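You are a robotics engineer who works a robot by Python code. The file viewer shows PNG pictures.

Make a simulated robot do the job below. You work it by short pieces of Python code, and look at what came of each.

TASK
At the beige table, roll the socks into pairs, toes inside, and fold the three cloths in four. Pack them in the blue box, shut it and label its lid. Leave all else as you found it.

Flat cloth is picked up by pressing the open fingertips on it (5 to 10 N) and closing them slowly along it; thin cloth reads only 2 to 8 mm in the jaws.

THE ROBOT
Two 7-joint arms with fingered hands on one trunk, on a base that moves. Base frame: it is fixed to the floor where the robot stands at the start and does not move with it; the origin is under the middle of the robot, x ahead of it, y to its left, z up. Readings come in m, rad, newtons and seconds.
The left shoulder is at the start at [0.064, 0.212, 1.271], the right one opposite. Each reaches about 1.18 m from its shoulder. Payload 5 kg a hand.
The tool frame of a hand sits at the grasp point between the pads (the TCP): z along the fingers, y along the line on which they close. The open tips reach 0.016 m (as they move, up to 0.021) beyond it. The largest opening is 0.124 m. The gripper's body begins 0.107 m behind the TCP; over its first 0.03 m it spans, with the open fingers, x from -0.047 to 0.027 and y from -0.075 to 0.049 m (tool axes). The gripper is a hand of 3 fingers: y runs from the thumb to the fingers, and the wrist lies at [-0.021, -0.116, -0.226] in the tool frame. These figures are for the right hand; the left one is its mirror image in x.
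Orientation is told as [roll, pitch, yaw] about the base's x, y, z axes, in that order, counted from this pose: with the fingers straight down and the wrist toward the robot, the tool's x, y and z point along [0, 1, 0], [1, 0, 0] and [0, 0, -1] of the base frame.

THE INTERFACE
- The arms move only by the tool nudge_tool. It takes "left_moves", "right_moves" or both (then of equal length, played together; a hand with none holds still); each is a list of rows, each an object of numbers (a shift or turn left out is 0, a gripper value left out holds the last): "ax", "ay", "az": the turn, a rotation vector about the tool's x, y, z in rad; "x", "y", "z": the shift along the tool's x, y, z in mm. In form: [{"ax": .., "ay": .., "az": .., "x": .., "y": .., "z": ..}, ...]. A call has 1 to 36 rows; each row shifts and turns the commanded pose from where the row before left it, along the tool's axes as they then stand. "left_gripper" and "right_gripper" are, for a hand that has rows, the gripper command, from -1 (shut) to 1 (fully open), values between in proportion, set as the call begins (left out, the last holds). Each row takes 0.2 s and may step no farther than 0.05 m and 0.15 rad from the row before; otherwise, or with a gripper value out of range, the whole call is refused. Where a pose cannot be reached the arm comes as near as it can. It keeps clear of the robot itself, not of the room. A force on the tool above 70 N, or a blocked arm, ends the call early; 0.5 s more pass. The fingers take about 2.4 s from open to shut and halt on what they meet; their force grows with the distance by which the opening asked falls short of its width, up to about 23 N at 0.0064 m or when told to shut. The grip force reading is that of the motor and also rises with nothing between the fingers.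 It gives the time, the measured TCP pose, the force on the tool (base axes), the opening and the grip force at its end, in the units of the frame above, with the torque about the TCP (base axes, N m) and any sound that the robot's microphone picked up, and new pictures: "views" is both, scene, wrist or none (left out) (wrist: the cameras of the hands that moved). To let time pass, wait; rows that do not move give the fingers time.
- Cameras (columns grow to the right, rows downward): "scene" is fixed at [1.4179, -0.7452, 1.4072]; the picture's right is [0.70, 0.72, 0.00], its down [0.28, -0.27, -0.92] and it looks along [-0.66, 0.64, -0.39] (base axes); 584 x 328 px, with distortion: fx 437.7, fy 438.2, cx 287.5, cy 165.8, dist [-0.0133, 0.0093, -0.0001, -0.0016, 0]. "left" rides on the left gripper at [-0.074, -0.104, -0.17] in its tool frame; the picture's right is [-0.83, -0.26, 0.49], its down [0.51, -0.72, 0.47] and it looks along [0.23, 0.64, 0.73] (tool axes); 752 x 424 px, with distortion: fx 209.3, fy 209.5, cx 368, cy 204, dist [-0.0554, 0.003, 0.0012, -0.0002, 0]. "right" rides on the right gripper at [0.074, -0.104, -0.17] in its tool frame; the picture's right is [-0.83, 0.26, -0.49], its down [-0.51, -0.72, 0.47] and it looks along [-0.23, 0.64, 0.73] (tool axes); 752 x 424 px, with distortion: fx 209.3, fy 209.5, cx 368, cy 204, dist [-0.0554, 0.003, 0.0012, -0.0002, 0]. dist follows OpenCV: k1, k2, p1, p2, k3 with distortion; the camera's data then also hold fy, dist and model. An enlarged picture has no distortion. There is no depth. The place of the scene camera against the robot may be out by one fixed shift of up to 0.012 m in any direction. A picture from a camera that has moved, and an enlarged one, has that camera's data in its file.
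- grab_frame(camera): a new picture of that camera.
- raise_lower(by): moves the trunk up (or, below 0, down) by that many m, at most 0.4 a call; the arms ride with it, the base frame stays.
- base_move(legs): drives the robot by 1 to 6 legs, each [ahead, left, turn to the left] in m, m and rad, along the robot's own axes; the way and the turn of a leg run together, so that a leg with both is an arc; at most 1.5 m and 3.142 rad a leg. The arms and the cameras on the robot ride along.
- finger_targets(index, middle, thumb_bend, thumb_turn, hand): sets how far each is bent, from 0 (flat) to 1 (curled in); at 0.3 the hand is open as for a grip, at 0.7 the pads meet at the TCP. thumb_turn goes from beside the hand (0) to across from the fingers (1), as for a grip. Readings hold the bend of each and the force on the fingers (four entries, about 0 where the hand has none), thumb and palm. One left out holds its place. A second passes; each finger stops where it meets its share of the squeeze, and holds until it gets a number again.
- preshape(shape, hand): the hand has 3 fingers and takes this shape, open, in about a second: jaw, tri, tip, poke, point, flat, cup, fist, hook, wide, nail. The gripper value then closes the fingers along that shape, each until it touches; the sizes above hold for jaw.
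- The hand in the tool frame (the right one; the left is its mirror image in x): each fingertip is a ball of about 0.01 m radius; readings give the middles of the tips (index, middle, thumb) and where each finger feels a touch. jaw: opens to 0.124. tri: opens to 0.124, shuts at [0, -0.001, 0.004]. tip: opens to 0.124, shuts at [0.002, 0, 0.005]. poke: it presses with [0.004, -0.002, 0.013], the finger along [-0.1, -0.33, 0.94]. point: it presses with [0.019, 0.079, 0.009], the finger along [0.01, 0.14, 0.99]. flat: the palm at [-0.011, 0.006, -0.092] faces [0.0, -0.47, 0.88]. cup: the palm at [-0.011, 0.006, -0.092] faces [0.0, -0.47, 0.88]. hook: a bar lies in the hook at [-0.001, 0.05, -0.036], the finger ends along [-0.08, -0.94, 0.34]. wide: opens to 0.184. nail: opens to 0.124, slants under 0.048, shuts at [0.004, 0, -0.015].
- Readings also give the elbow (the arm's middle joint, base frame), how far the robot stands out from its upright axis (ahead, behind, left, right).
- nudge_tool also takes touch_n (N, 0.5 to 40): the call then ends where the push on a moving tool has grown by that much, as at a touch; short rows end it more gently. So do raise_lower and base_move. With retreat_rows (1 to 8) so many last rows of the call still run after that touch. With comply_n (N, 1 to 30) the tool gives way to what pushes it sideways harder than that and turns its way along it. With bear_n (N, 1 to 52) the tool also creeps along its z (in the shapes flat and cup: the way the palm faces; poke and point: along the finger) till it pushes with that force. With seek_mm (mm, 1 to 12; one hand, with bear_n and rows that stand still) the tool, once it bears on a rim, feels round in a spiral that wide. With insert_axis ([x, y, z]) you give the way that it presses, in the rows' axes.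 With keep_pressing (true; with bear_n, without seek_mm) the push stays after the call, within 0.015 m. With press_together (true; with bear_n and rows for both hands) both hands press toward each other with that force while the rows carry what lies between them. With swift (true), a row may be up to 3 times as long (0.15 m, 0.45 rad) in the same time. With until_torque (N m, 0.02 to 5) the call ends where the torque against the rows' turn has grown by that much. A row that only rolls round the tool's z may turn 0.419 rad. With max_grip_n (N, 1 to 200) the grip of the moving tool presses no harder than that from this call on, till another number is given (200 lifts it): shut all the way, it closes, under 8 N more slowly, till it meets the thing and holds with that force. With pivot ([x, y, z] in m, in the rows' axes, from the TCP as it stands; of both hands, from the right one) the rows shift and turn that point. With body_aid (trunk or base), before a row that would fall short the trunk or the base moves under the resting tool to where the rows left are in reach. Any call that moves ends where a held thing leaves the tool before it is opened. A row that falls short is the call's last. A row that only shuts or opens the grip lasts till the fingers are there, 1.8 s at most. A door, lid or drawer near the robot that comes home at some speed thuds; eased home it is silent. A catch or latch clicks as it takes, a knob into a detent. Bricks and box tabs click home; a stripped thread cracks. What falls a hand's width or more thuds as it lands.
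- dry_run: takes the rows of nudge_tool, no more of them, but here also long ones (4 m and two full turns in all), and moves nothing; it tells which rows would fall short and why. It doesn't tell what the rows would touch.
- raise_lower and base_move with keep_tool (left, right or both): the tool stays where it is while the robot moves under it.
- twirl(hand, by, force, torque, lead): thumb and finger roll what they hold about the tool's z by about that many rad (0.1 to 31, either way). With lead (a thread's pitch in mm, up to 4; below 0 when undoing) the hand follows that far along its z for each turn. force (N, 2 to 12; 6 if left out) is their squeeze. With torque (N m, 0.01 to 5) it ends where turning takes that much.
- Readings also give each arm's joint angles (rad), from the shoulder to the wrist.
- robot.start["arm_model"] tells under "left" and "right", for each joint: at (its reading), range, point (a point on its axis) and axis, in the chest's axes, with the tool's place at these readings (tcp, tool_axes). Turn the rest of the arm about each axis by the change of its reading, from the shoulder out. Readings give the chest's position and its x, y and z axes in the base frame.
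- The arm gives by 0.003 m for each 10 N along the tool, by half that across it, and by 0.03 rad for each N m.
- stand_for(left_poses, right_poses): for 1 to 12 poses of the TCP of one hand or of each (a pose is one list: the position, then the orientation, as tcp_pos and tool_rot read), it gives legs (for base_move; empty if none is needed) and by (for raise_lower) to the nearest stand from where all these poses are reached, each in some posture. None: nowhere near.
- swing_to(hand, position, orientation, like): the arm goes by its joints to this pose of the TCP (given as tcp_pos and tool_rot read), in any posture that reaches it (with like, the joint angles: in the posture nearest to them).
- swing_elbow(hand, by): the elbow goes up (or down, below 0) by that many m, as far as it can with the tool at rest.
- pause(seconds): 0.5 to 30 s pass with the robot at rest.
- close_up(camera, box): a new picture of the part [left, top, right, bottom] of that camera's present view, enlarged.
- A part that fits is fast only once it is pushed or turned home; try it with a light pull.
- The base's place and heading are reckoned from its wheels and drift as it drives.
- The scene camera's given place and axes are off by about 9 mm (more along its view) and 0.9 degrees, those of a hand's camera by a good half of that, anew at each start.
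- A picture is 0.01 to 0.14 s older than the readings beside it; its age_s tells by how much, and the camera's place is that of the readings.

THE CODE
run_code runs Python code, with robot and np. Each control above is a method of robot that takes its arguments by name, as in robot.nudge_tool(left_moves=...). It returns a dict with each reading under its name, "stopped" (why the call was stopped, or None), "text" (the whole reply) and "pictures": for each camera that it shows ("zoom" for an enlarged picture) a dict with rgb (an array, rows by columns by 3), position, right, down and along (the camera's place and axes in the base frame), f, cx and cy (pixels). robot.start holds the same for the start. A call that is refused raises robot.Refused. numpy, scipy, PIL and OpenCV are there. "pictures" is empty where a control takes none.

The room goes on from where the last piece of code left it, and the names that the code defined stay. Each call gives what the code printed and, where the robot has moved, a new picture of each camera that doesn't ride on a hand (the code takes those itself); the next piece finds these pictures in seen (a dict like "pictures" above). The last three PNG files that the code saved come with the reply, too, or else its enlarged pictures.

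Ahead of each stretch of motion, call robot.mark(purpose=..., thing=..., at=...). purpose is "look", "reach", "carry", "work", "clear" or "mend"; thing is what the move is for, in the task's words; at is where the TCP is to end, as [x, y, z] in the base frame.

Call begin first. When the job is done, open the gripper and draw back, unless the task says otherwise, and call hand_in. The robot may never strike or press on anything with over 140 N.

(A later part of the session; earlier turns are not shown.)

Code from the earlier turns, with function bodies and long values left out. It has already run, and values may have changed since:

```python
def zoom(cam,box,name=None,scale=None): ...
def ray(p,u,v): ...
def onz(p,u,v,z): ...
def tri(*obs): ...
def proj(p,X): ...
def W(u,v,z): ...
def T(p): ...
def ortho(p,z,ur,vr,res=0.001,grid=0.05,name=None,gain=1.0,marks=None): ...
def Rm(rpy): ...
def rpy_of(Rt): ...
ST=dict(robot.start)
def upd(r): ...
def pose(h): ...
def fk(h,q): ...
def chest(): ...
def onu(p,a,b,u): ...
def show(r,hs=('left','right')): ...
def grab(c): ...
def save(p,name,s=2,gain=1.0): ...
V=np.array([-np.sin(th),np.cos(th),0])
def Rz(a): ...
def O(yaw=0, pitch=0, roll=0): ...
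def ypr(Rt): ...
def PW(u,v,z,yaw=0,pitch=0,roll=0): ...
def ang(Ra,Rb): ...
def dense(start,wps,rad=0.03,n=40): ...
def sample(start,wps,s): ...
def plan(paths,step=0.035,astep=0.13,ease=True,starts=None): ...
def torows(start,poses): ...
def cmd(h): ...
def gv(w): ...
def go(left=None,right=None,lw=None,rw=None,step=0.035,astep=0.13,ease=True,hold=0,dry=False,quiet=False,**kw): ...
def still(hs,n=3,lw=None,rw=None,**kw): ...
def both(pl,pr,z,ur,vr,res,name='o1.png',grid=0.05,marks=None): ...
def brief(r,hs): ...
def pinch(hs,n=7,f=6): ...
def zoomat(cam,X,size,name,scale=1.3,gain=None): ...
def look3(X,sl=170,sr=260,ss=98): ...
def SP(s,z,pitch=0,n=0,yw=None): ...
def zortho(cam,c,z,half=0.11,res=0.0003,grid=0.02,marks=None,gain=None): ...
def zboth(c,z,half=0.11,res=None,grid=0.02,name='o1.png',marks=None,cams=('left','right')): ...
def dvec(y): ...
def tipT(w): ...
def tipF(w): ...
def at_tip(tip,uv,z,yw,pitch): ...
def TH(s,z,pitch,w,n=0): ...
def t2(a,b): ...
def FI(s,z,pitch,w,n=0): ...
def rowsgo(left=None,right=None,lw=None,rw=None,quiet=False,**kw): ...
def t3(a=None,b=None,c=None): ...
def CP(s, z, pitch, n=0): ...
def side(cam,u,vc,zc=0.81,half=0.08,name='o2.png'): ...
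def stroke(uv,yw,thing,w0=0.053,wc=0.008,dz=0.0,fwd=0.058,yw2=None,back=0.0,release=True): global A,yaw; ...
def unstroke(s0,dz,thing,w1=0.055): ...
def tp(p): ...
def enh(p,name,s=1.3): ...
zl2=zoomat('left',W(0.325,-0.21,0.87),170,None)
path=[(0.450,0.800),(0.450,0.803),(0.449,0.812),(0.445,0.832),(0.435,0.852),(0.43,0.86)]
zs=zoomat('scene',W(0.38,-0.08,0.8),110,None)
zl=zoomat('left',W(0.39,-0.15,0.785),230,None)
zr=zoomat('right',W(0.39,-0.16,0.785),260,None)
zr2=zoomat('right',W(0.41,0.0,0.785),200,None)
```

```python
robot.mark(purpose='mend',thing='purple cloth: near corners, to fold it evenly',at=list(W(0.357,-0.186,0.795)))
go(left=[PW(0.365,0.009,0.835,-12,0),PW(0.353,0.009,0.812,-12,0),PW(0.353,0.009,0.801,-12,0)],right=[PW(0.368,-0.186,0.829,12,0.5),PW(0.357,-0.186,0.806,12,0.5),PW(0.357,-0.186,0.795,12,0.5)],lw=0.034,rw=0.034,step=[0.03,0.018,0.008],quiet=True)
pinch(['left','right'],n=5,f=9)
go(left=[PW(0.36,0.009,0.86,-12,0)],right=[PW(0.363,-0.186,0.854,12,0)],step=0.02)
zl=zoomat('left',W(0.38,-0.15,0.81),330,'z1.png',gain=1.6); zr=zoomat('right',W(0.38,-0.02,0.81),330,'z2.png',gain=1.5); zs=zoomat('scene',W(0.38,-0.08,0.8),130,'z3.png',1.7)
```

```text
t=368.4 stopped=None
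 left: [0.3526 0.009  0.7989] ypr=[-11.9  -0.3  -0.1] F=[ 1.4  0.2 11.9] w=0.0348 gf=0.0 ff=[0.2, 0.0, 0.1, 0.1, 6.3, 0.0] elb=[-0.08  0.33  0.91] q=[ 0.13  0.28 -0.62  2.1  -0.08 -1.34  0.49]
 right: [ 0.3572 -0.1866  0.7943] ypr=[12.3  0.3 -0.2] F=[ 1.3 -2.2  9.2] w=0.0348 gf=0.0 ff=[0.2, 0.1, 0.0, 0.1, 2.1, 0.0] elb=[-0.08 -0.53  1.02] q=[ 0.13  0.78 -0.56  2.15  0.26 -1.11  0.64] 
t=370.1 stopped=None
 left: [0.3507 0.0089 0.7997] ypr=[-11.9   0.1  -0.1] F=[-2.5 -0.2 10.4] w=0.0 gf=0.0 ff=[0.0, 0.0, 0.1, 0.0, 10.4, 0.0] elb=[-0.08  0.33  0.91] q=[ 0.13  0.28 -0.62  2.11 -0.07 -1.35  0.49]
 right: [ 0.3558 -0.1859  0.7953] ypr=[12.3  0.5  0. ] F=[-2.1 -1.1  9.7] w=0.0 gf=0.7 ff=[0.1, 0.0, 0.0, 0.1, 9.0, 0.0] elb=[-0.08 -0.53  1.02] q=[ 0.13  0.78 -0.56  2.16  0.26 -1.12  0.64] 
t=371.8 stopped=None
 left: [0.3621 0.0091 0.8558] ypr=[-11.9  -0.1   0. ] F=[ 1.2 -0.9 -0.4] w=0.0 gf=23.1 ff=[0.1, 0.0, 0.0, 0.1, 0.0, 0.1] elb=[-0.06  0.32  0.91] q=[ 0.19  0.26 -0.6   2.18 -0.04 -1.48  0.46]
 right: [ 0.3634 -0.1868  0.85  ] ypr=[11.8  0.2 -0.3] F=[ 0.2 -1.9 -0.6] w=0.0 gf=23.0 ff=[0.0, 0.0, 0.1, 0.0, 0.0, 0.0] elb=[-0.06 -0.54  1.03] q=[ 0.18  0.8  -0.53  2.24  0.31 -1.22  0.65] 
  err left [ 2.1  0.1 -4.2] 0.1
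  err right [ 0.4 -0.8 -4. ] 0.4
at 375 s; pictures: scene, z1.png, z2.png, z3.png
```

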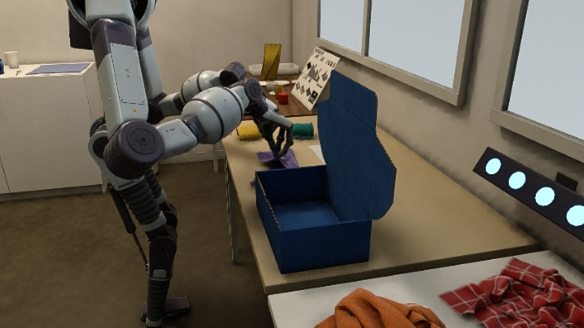

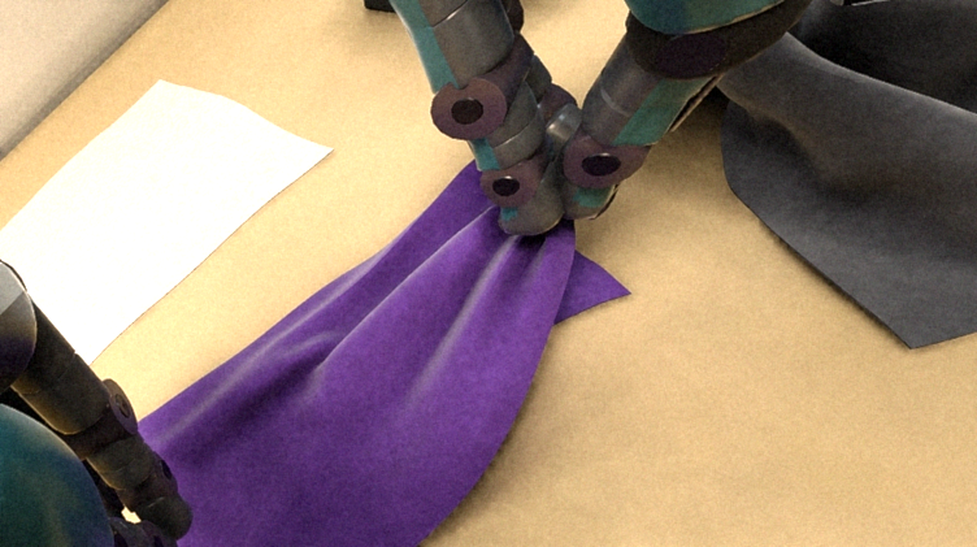

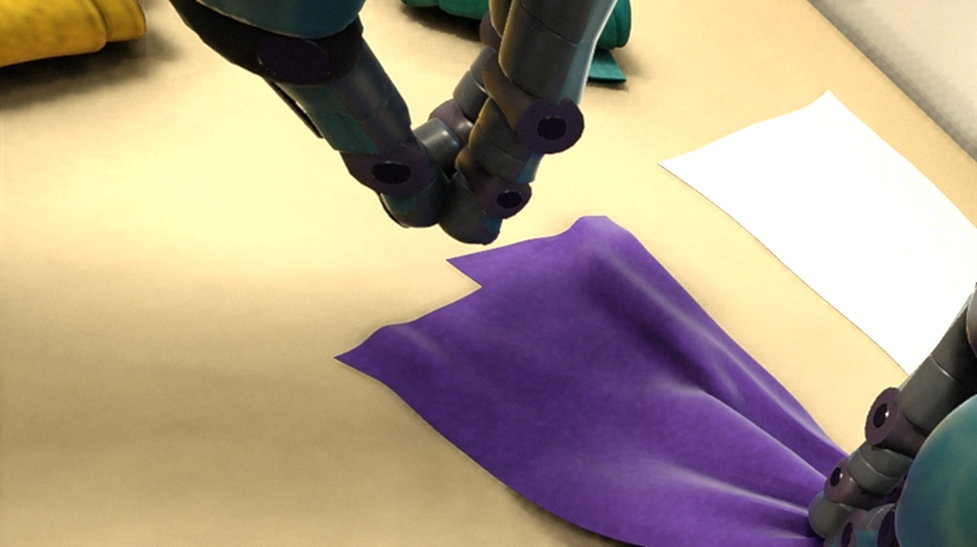

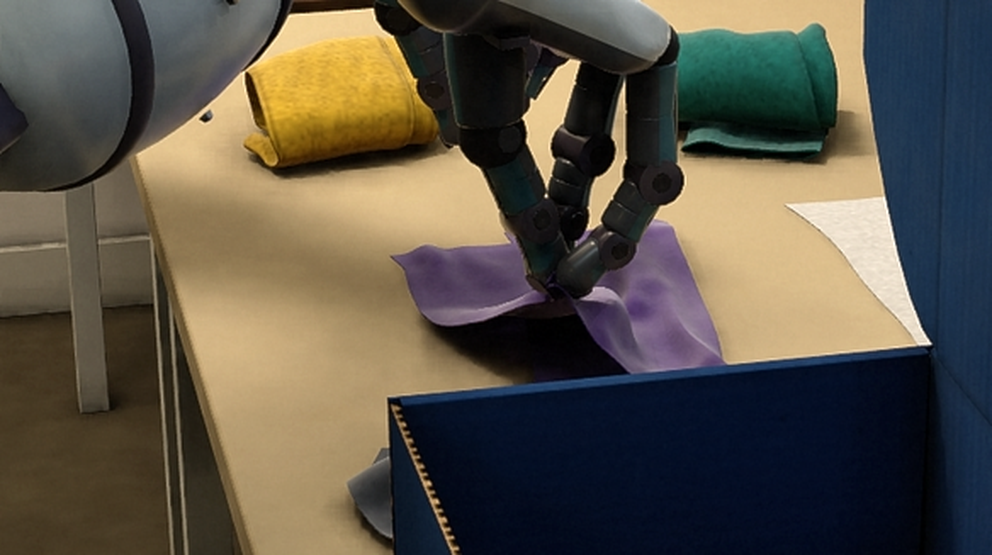

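```python
zboth((0.38,-0.06),0.783,0.13,grid=0.02)
```

```text
at 378 s; pictures: o1.png
```

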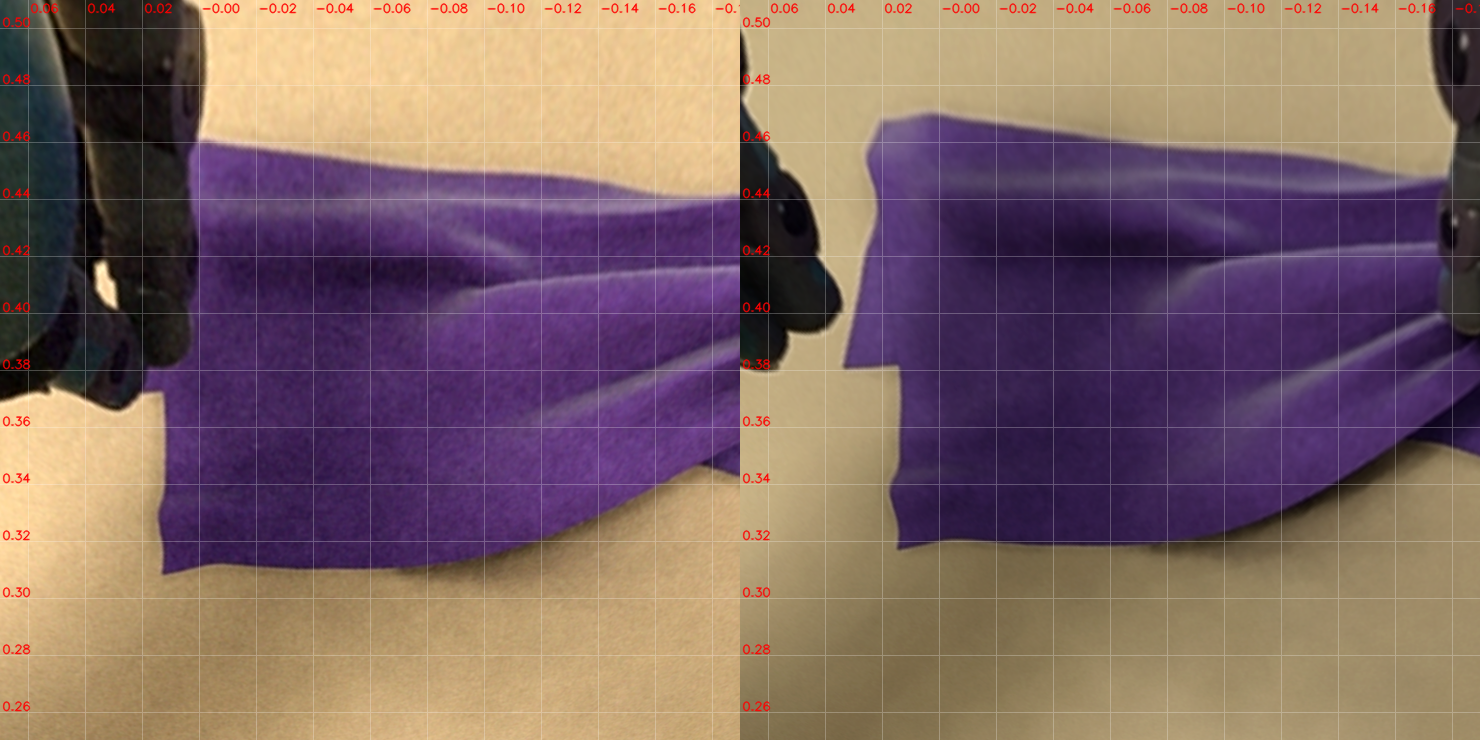

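```python
robot.mark(purpose='mend',thing='purple cloth: near left corner',at=list(W(0.345,-0.008,0.80)))
go(left=[PW(0.345,-0.008,0.815,-12,0.5),PW(0.345,-0.008,0.8015,-12,0.5)],lw=0.033,step=[0.012,0.008],quiet=True)
pinch(['left'],n=5,f=8)
go(left=[PW(0.358,0.004,0.858,-12,0)],step=0.02)
zl=zoomat('left',W(0.38,-0.15,0.81),330,'z1.png',gain=1.6); zr=zoomat('right',W(0.38,-0.02,0.81),330,'z2.png',gain=1.5); zs=zoomat('scene',W(0.38,-0.08,0.8),130,'z3.png',1.7)
```

```text
t=380.8 stopped=None
 left: [ 0.3453 -0.0084  0.7987] ypr=[-12.4   0.1   0. ] F=[2.  0.6 9.8] w=0.034 gf=0.1 ff=[4.3, 0.0, 0.0, 0.0, 0.8, 0.0] elb=[-0.08  0.32  0.9 ] q=[ 0.13  0.26 -0.64  2.1  -0.1  -1.36  0.49] 
t=382.3 stopped=None
 left: [ 0.3452 -0.0089  0.7991] ypr=[-12.3   0.4   0.2] F=[ 2.8 -1.7  7.8] w=0.0 gf=0.1 ff=[2.8, 0.0, 0.1, 0.0, 0.4, 0.0] elb=[-0.08  0.32  0.9 ] q=[ 0.13  0.26 -0.65  2.1  -0.1  -1.37  0.49] 
t=384.1 stopped=None
 left: [0.3578 0.0049 0.8545] ypr=[-11.8   0.1   0.1] F=[ 1.  -0.8 -0.2] w=0.0 gf=23.0 ff=[0.0, 0.1, 0.0, 0.0, 0.0, 0.0] elb=[-0.06  0.31  0.9 ] q=[ 0.18  0.25 -0.61  2.18 -0.06 -1.48  0.46] 
  err left [-0.2  0.9 -3.5] 0.3
at 387 s; pictures: scene, z1.png, z2.png, z3.png
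```

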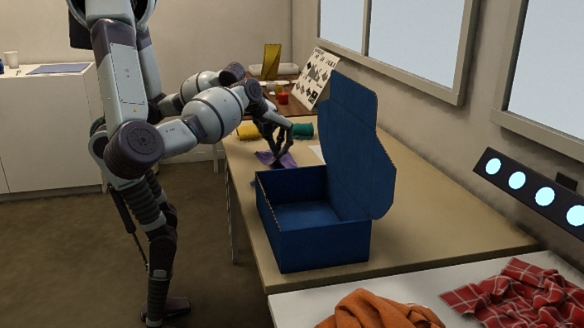

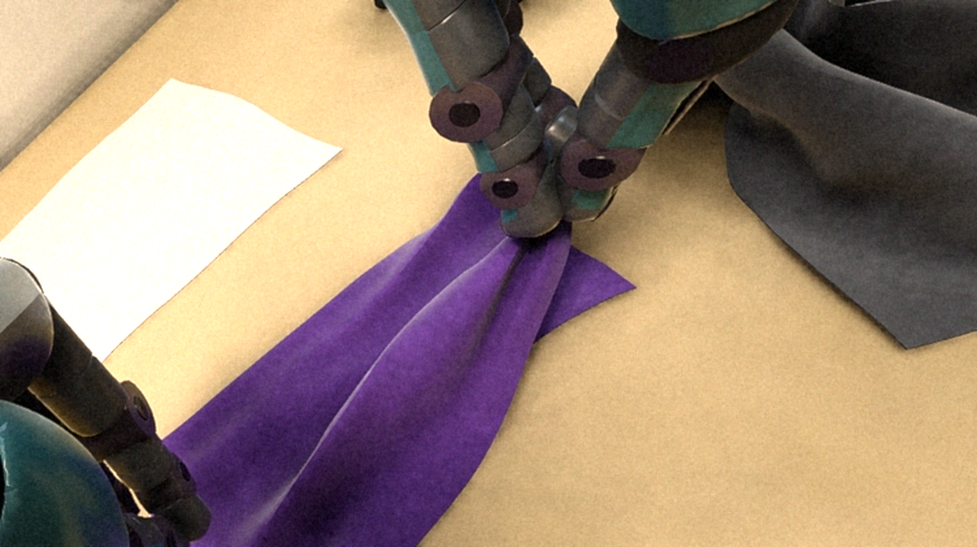

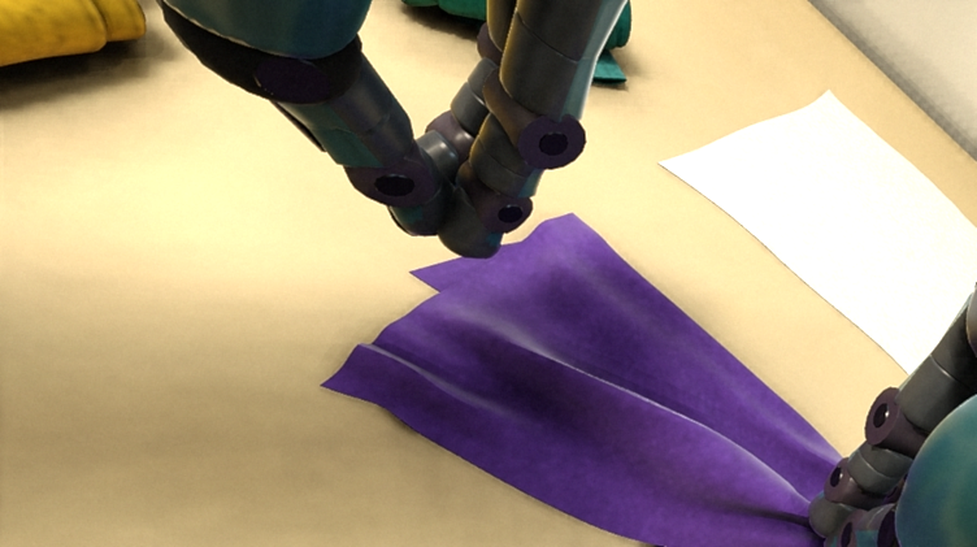

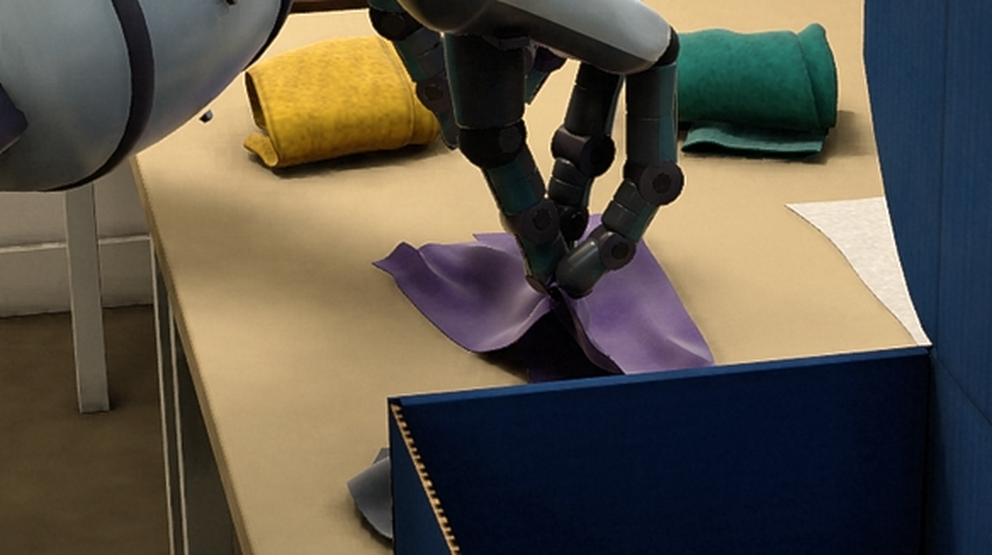

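```python
zboth((0.37,-0.06),0.783,0.13,grid=0.02)
```

```text
at 390 s; pictures: o1.png
```

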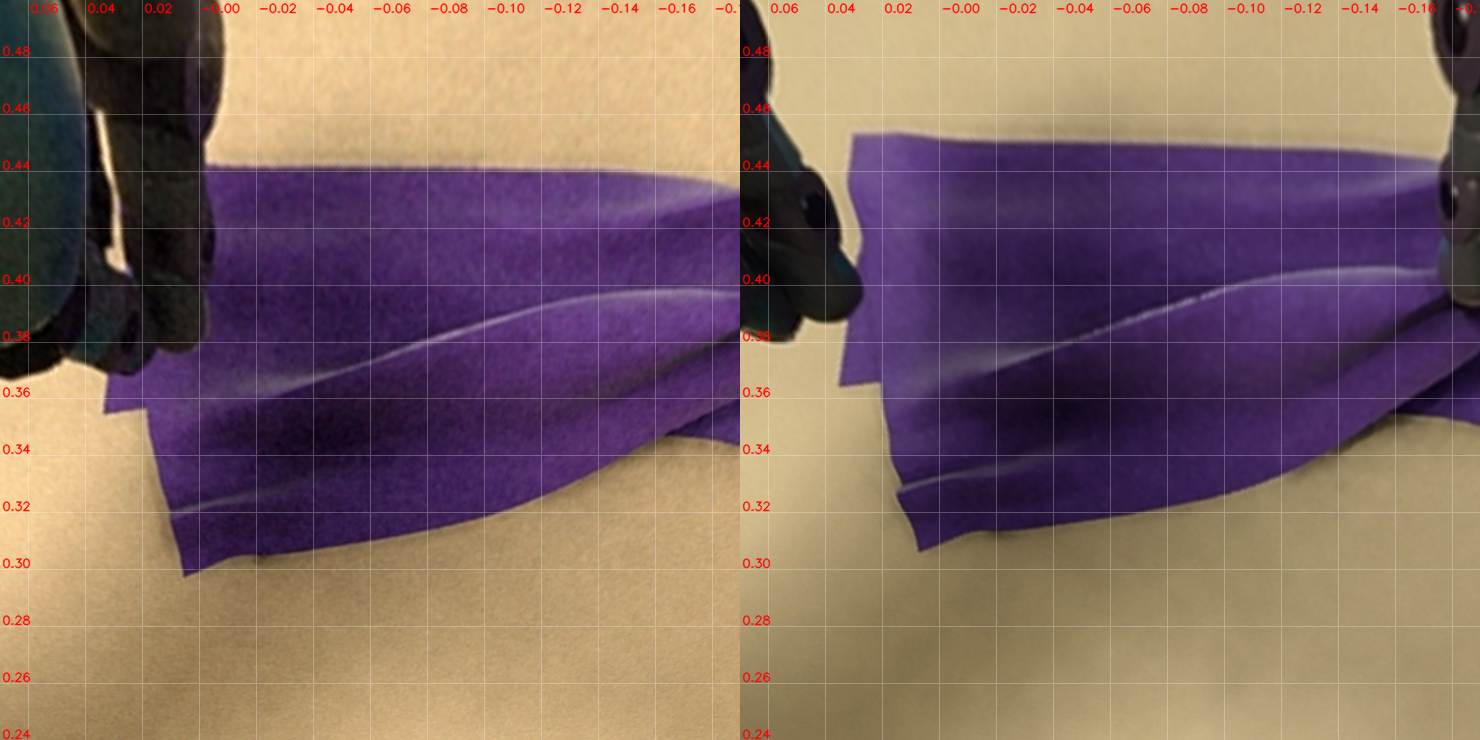

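```python
robot.mark(purpose='mend',thing='purple cloth: near left corner',at=list(W(0.343,-0.02,0.80)))
go(left=[PW(0.343,-0.020,0.815,-12,0),PW(0.343,-0.020,0.8015,-12,0)],lw=0.043,step=[0.012,0.008],quiet=True)
pinch(['left'],n=8,f=7)
go(left=[PW(0.345,-0.018,0.815,-12,0),PW(0.358,-0.002,0.858,-12,0)],step=[0.008,0.02])
zl=zoomat('left',W(0.38,-0.15,0.81),330,'z1.png',gain=1.6); zr=zoomat('right',W(0.38,-0.02,0.81),330,'z2.png',gain=1.5); zs=zoomat('scene',W(0.38,-0.08,0.8),130,'z3.png',1.7)
```

```text
t=393.2 stopped=None
 left: [ 0.3427 -0.0201  0.7992] ypr=[-12.3  -0.3   0.1] F=[ 2.2 -0.4  8. ] w=0.0403 gf=0.0 ff=[0.2, 0.1, 0.0, 0.0, 0.4, 0.1] elb=[-0.09  0.31  0.9 ] q=[ 0.13  0.23 -0.65  2.1  -0.13 -1.36  0.5 ] 
t=395.3 stopped=None
 left: [ 0.3428 -0.0207  0.7999] ypr=[-12.3  -0.1   0.1] F=[ 2.5 -1.2  9.3] w=0.0 gf=16.0 ff=[0.0, 0.0, 0.0, 0.0, 3.6, 0.0] elb=[-0.09  0.3   0.9 ] q=[ 0.13  0.23 -0.65  2.1  -0.13 -1.36  0.49] 
t=397.2 stopped=None
 left: [ 0.3586 -0.0007  0.8539] ypr=[-11.8   0.1  -0.4] F=[ 1.1 -0.9 -0.4] w=0.0 gf=23.0 ff=[0.1, 0.1, 0.1, 0.1, 0.0, 0.0] elb=[-0.06  0.31  0.9 ] q=[ 0.18  0.23 -0.6   2.18 -0.06 -1.48  0.46] 
  err left [ 0.6  1.3 -4.1] 0.5
at 400 s; pictures: scene, z1.png, z2.png, z3.png
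```

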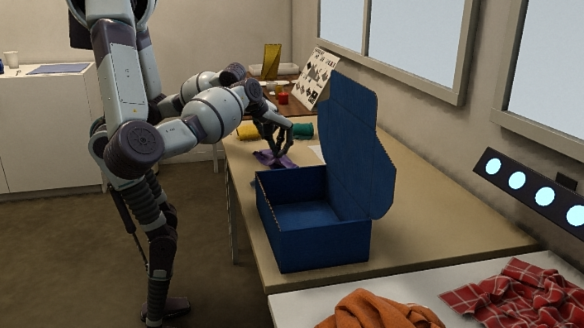

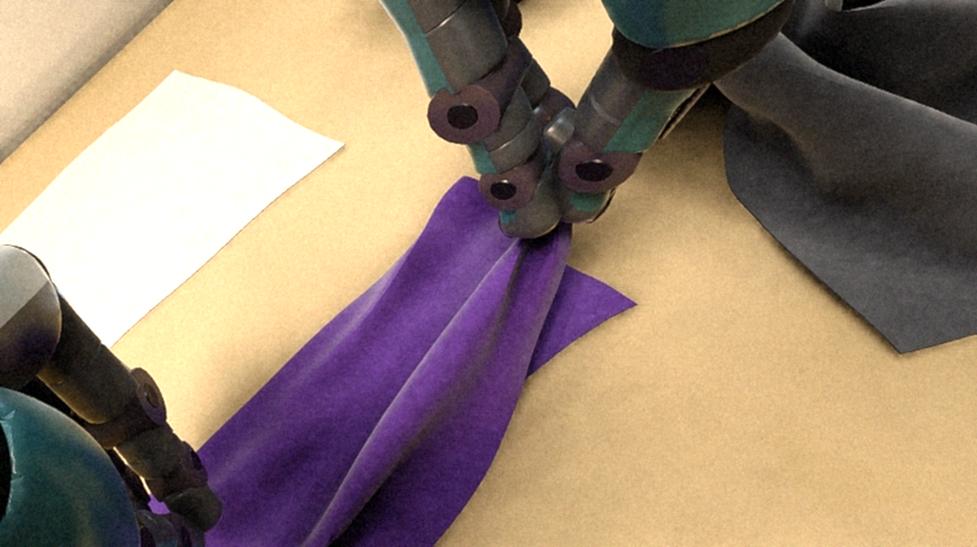

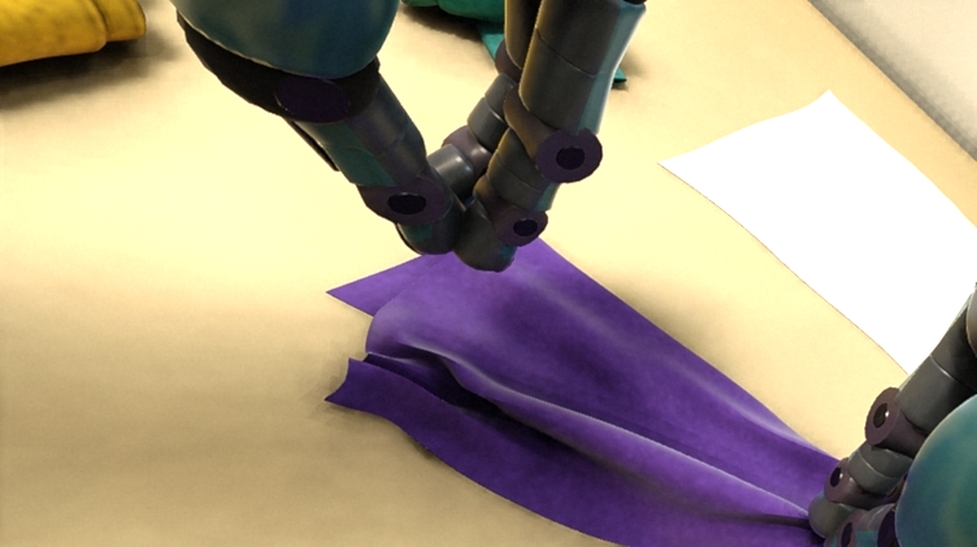

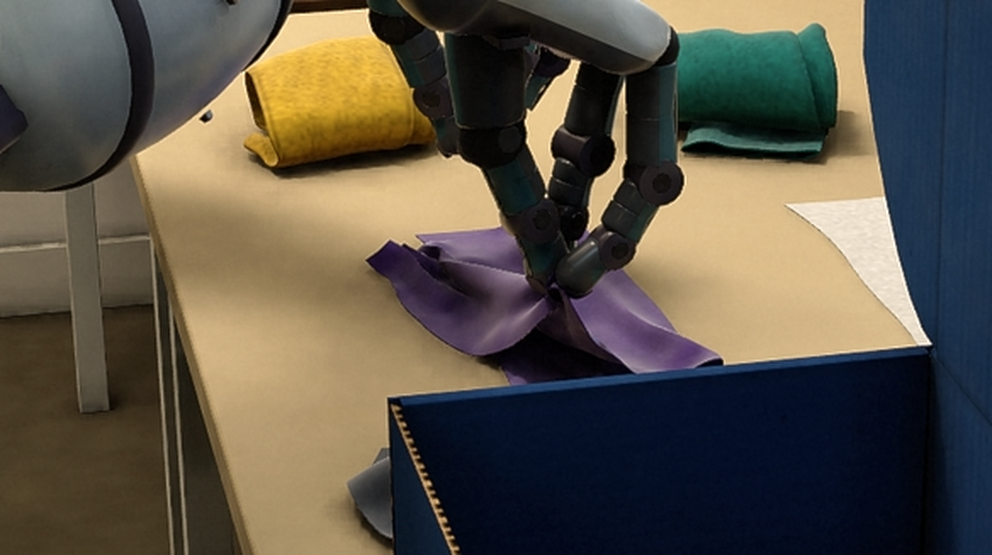

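```python
zboth((0.35,-0.06),0.785,0.13,grid=0.02)
zr=zoomat('right',W(0.33,0.0,0.81),170,None); enh(zr,'z2.png')
zl=zoomat('left',W(0.32,-0.01,0.79),200,None); enh(zl,'z1.png')
print(ST['left_fingertips'],ST['left_bend'],ST['right_bend'])
```

```text
[[-0.0084, 0.0071, 0.0049], [0.0152, 0.0048, 0.0046], [0.0015, -0.0077, 0.003]] [0.7, 0.71, 0.7, 1.0] [0.7, 0.72, 0.7, 1.0]
at 406 s; pictures: o1.png, z2.png, z1.png
```

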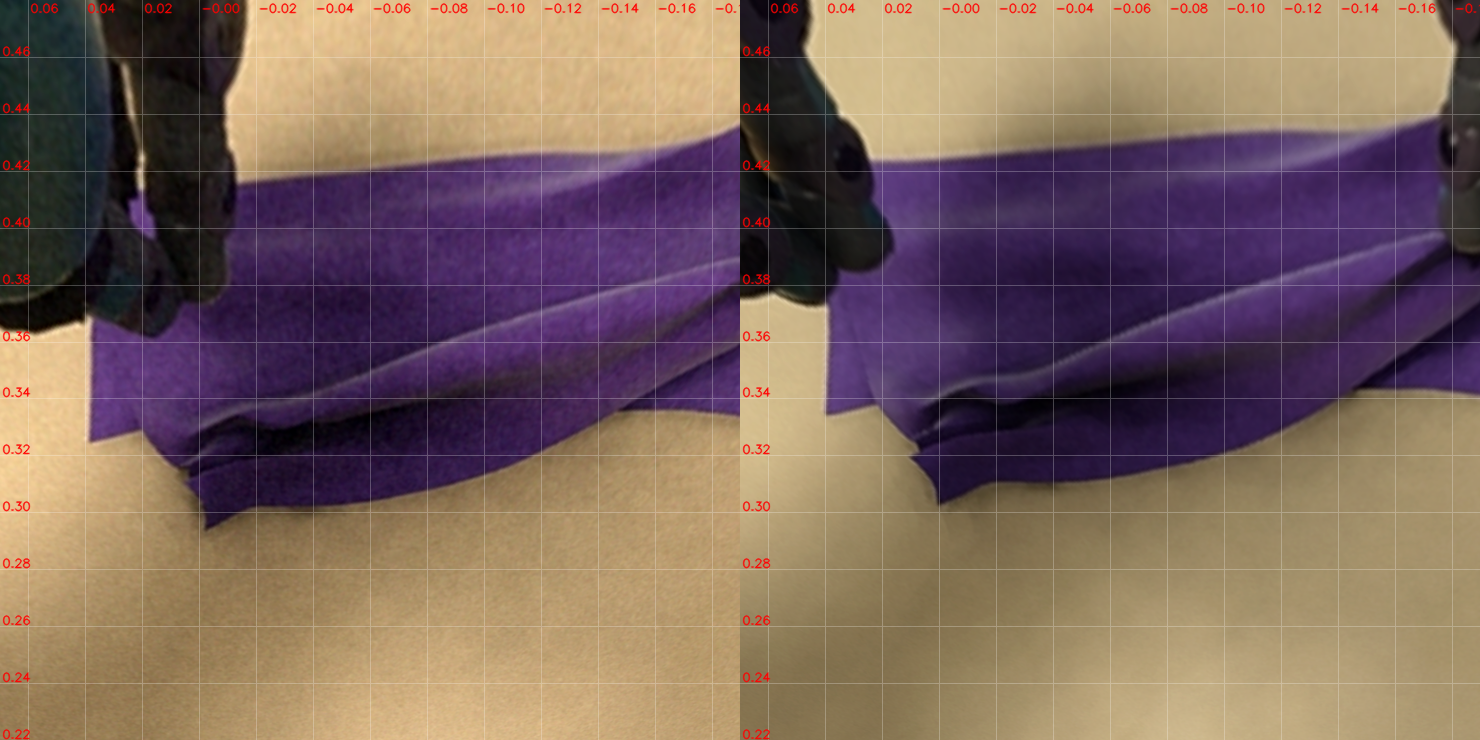

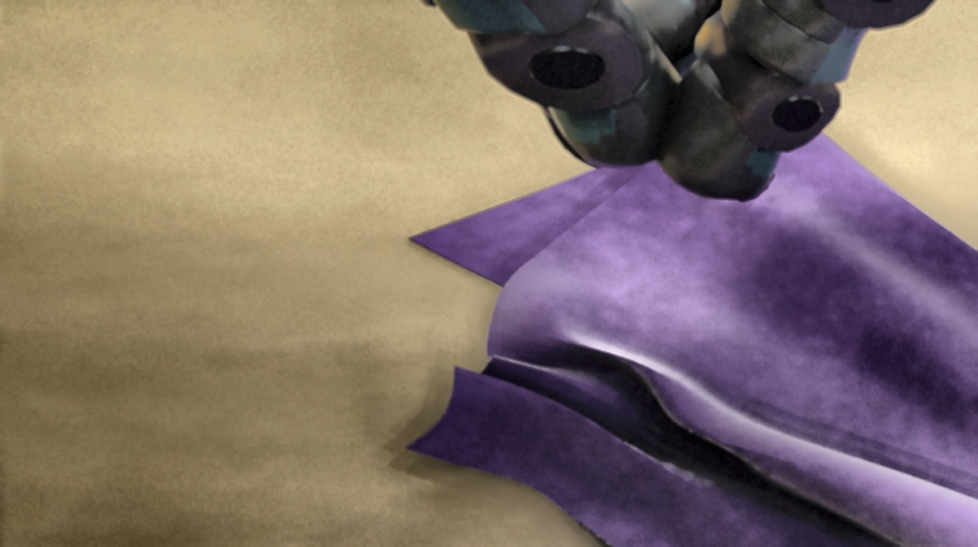

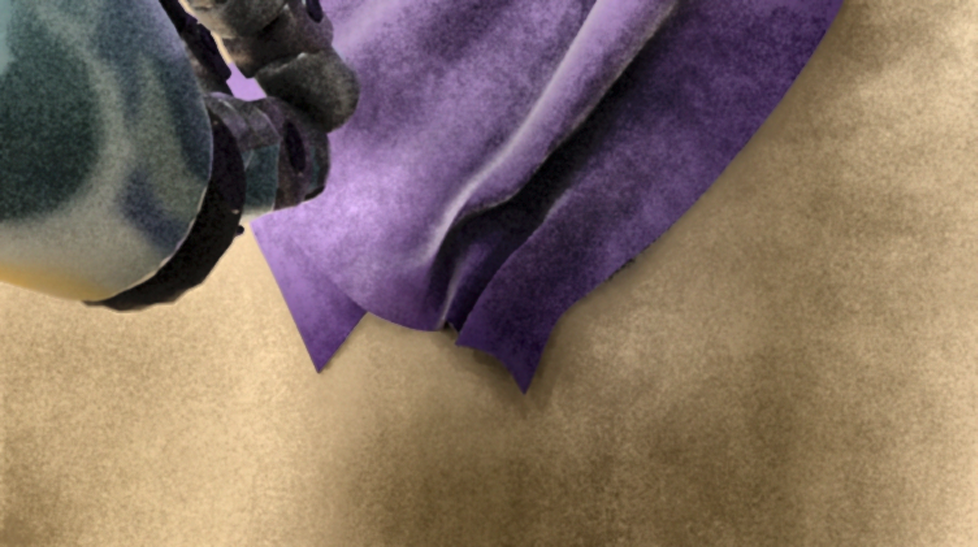

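```python
robot.mark(purpose='mend',thing='purple cloth: near left corner',at=list(W(0.318,-0.043,0.80)))
L=[PW(0.325,-0.035,0.835,-65,0),PW(0.318,-0.043,0.814,-82,0),PW(0.318,-0.043,0.802,-82,0)]
go(left=L,lw=0.055,step=[0.03,0.015,0.008],quiet=True)
still(['left'],2,bear_n=6)
r=still(['left'],10,bear_n=6,lw=0,max_grip_n=7)
zl=zoomat('left',W(0.32,-0.04,0.80),200,None); enh(zl,'z1.png'); zr=zoomat('right',W(0.32,-0.04,0.80),170,None); enh(zr,'z2.png')
zs=zoomat('scene',W(0.33,-0.04,0.8),90,'z3.png',1.7)
```

```text
t=409.4 stopped=None
 left: [ 0.3174 -0.044   0.7993] ypr=[-82.1  -0.1   0. ] F=[ 0.3 -0.3  5.5] w=0.0522 gf=0.1 ff=[1.3, 0.0, 0.0, 0.0, 1.1, 0.0] elb=[0.05 0.41 0.96] q=[ 0.45  0.48 -0.84  1.97  0.87 -1.21 -0.53] 
t=411.9 stopped=None
 left: [ 0.3173 -0.043   0.7997] ypr=[-82.2   0.3  -0.1] F=[ 0.6 -1.6  5.1] w=0.0 gf=0.0 ff=[0.6, 1.3, 0.1, 0.1, 2.6, 0.1] elb=[0.05 0.41 0.96] q=[ 0.45  0.48 -0.84  1.97  0.87 -1.22 -0.52]
at 412 s; pictures: scene, z1.png, z2.png, z3.png
```

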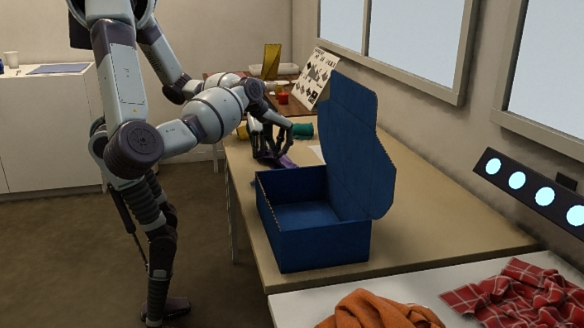

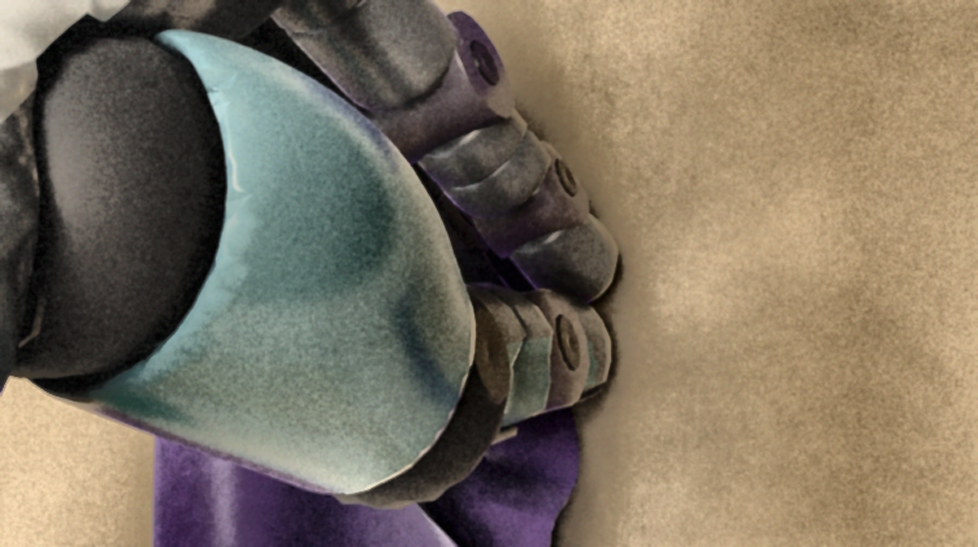

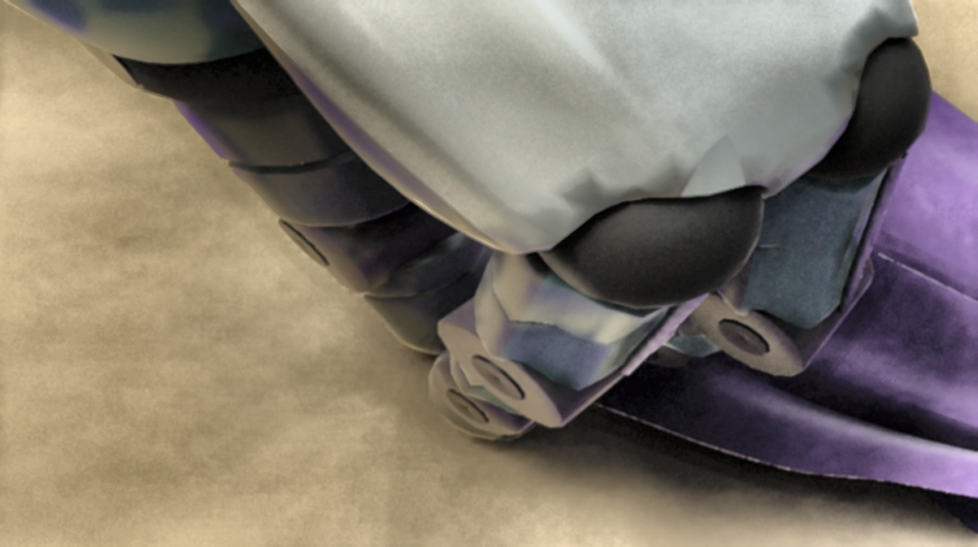

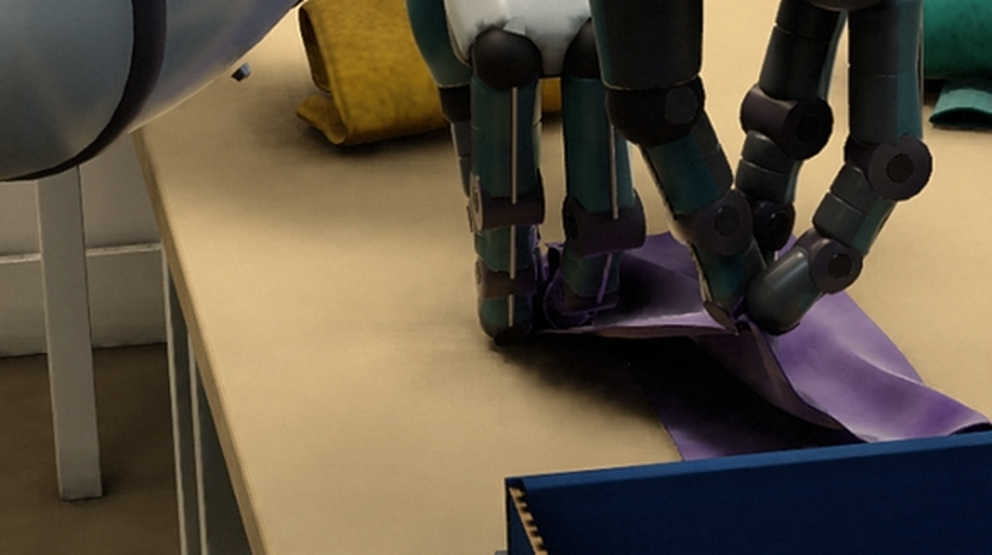

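```python
still(['left'],3,bear_n=5,lw=0,max_grip_n=12)
go(left=[PW(0.322,-0.045,0.815,-82,0),PW(0.35,-0.045,0.858,-82,0)],step=[0.008,0.018])
zl=zoomat('left',W(0.35,-0.06,0.82),330,None); enh(zl,'z1.png'); zr=zoomat('right',W(0.35,-0.06,0.82),280,None); enh(zr,'z2.png')
zs=zoomat('scene',W(0.35,-0.06,0.81),110,'z3.png',1.7)
```

```text
t=413.0 stopped=None
 left: [ 0.3174 -0.0441  0.7996] ypr=[-82.2   0.1   0. ] F=[ 1.5 -2.9  3.8] w=0.0 gf=11.7 ff=[0.0, 2.2, 0.1, 0.1, 0.0, 0.1] elb=[0.05 0.41 0.96] q=[ 0.45  0.48 -0.84  1.97  0.87 -1.22 -0.52] 
t=414.8 stopped=None
 left: [ 0.3504 -0.0437  0.8558] ypr=[-82.2   0.2  -0.1] F=[ 0.5 -0.4 -0.9] w=0.0 gf=11.5 ff=[0.0, 0.0, 0.0, 0.0, 0.1, 0.0] elb=[0.09 0.41 0.98] q=[ 0.54  0.47 -0.81  1.99  0.93 -1.31 -0.48] 
  err left [ 0.4  1.3 -2.2] 0.3
at 415 s; pictures: scene, z1.png, z2.png, z3.png
```

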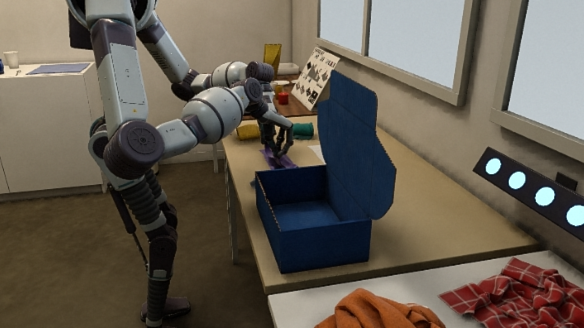

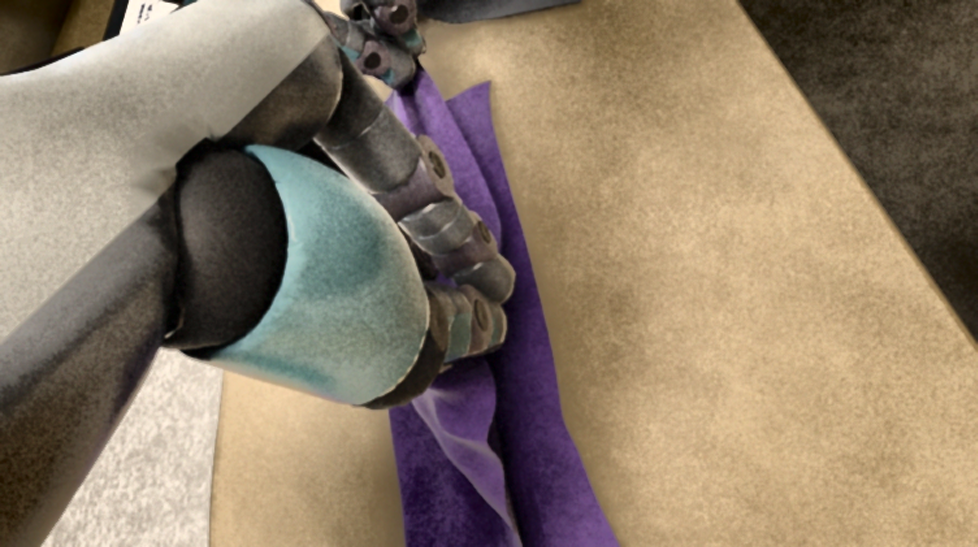

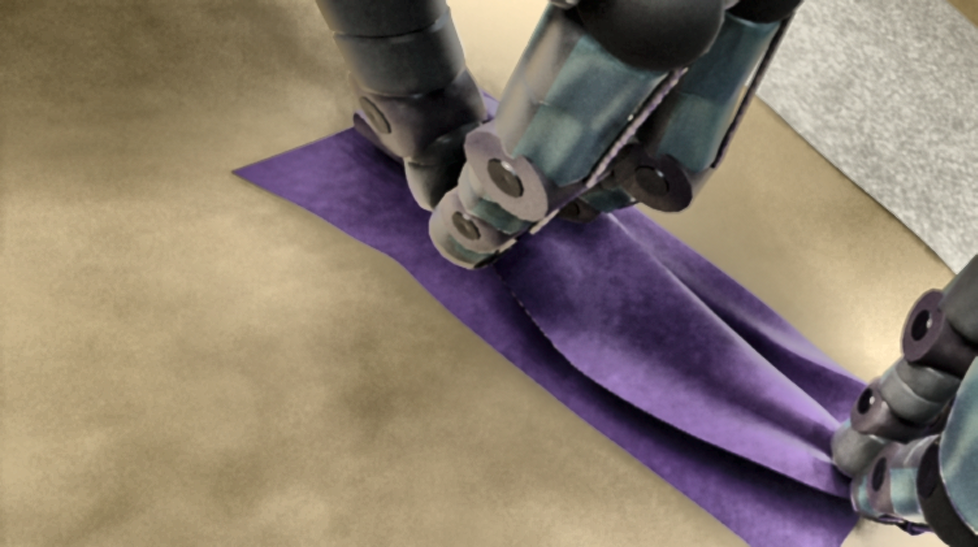

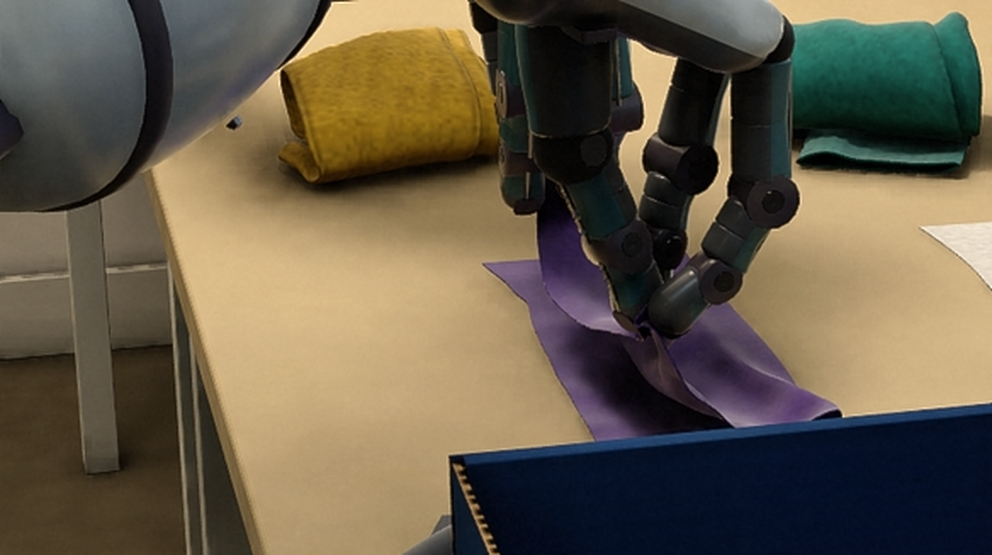

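```python
robot.mark(purpose='work',thing='purple cloth: first fold, on the middle line',at=list(W(0.455,-0.186,0.885)))
go(left=[PW(0.405,-0.03,0.885,-80,0),PW(0.452,-0.018,0.902,-78,0)],right=[PW(0.41,-0.187,0.872,12,0),PW(0.458,-0.187,0.884,12,0)],step=0.022)
zboth((0.40,-0.09),0.783,0.16,grid=0.02)
zr=zoomat('right',W(0.43,-0.06,0.82),330,None); enh(zr,'z2.png')
zs=zoomat('scene',W(0.40,-0.06,0.82),120,'z3.png',1.7)
```

```text
t=416.7 stopped=None
 left: [ 0.4512 -0.0187  0.9016] ypr=[-78.   -0.2   0. ] F=[ 0.4 -2.9 -0.8] w=0.0 gf=12.5 ff=[0.0, 0.0, 0.0, 0.1, 0.1, 0.1] elb=[0.14 0.4  1.01] q=[ 0.69  0.44 -0.74  1.84  1.03 -1.34 -0.51]
 right: [ 0.4585 -0.1859  0.8839] ypr=[11.9  0.   0.2] F=[0.1 1.2 0. ] w=0.0 gf=23.1 ff=[0.0, 0.1, 0.0, 0.0, 0.0, 0.0] elb=[ 0.02 -0.51  1.02] q=[ 0.39  0.72 -0.53  2.09  0.44 -1.28  0.55] 
  err left [-0.8 -0.7 -0.4] 0.2
  err right [ 0.5  1.1 -0.1] 0.3
at 417 s; pictures: scene, o1.png, z2.png, z3.png
```

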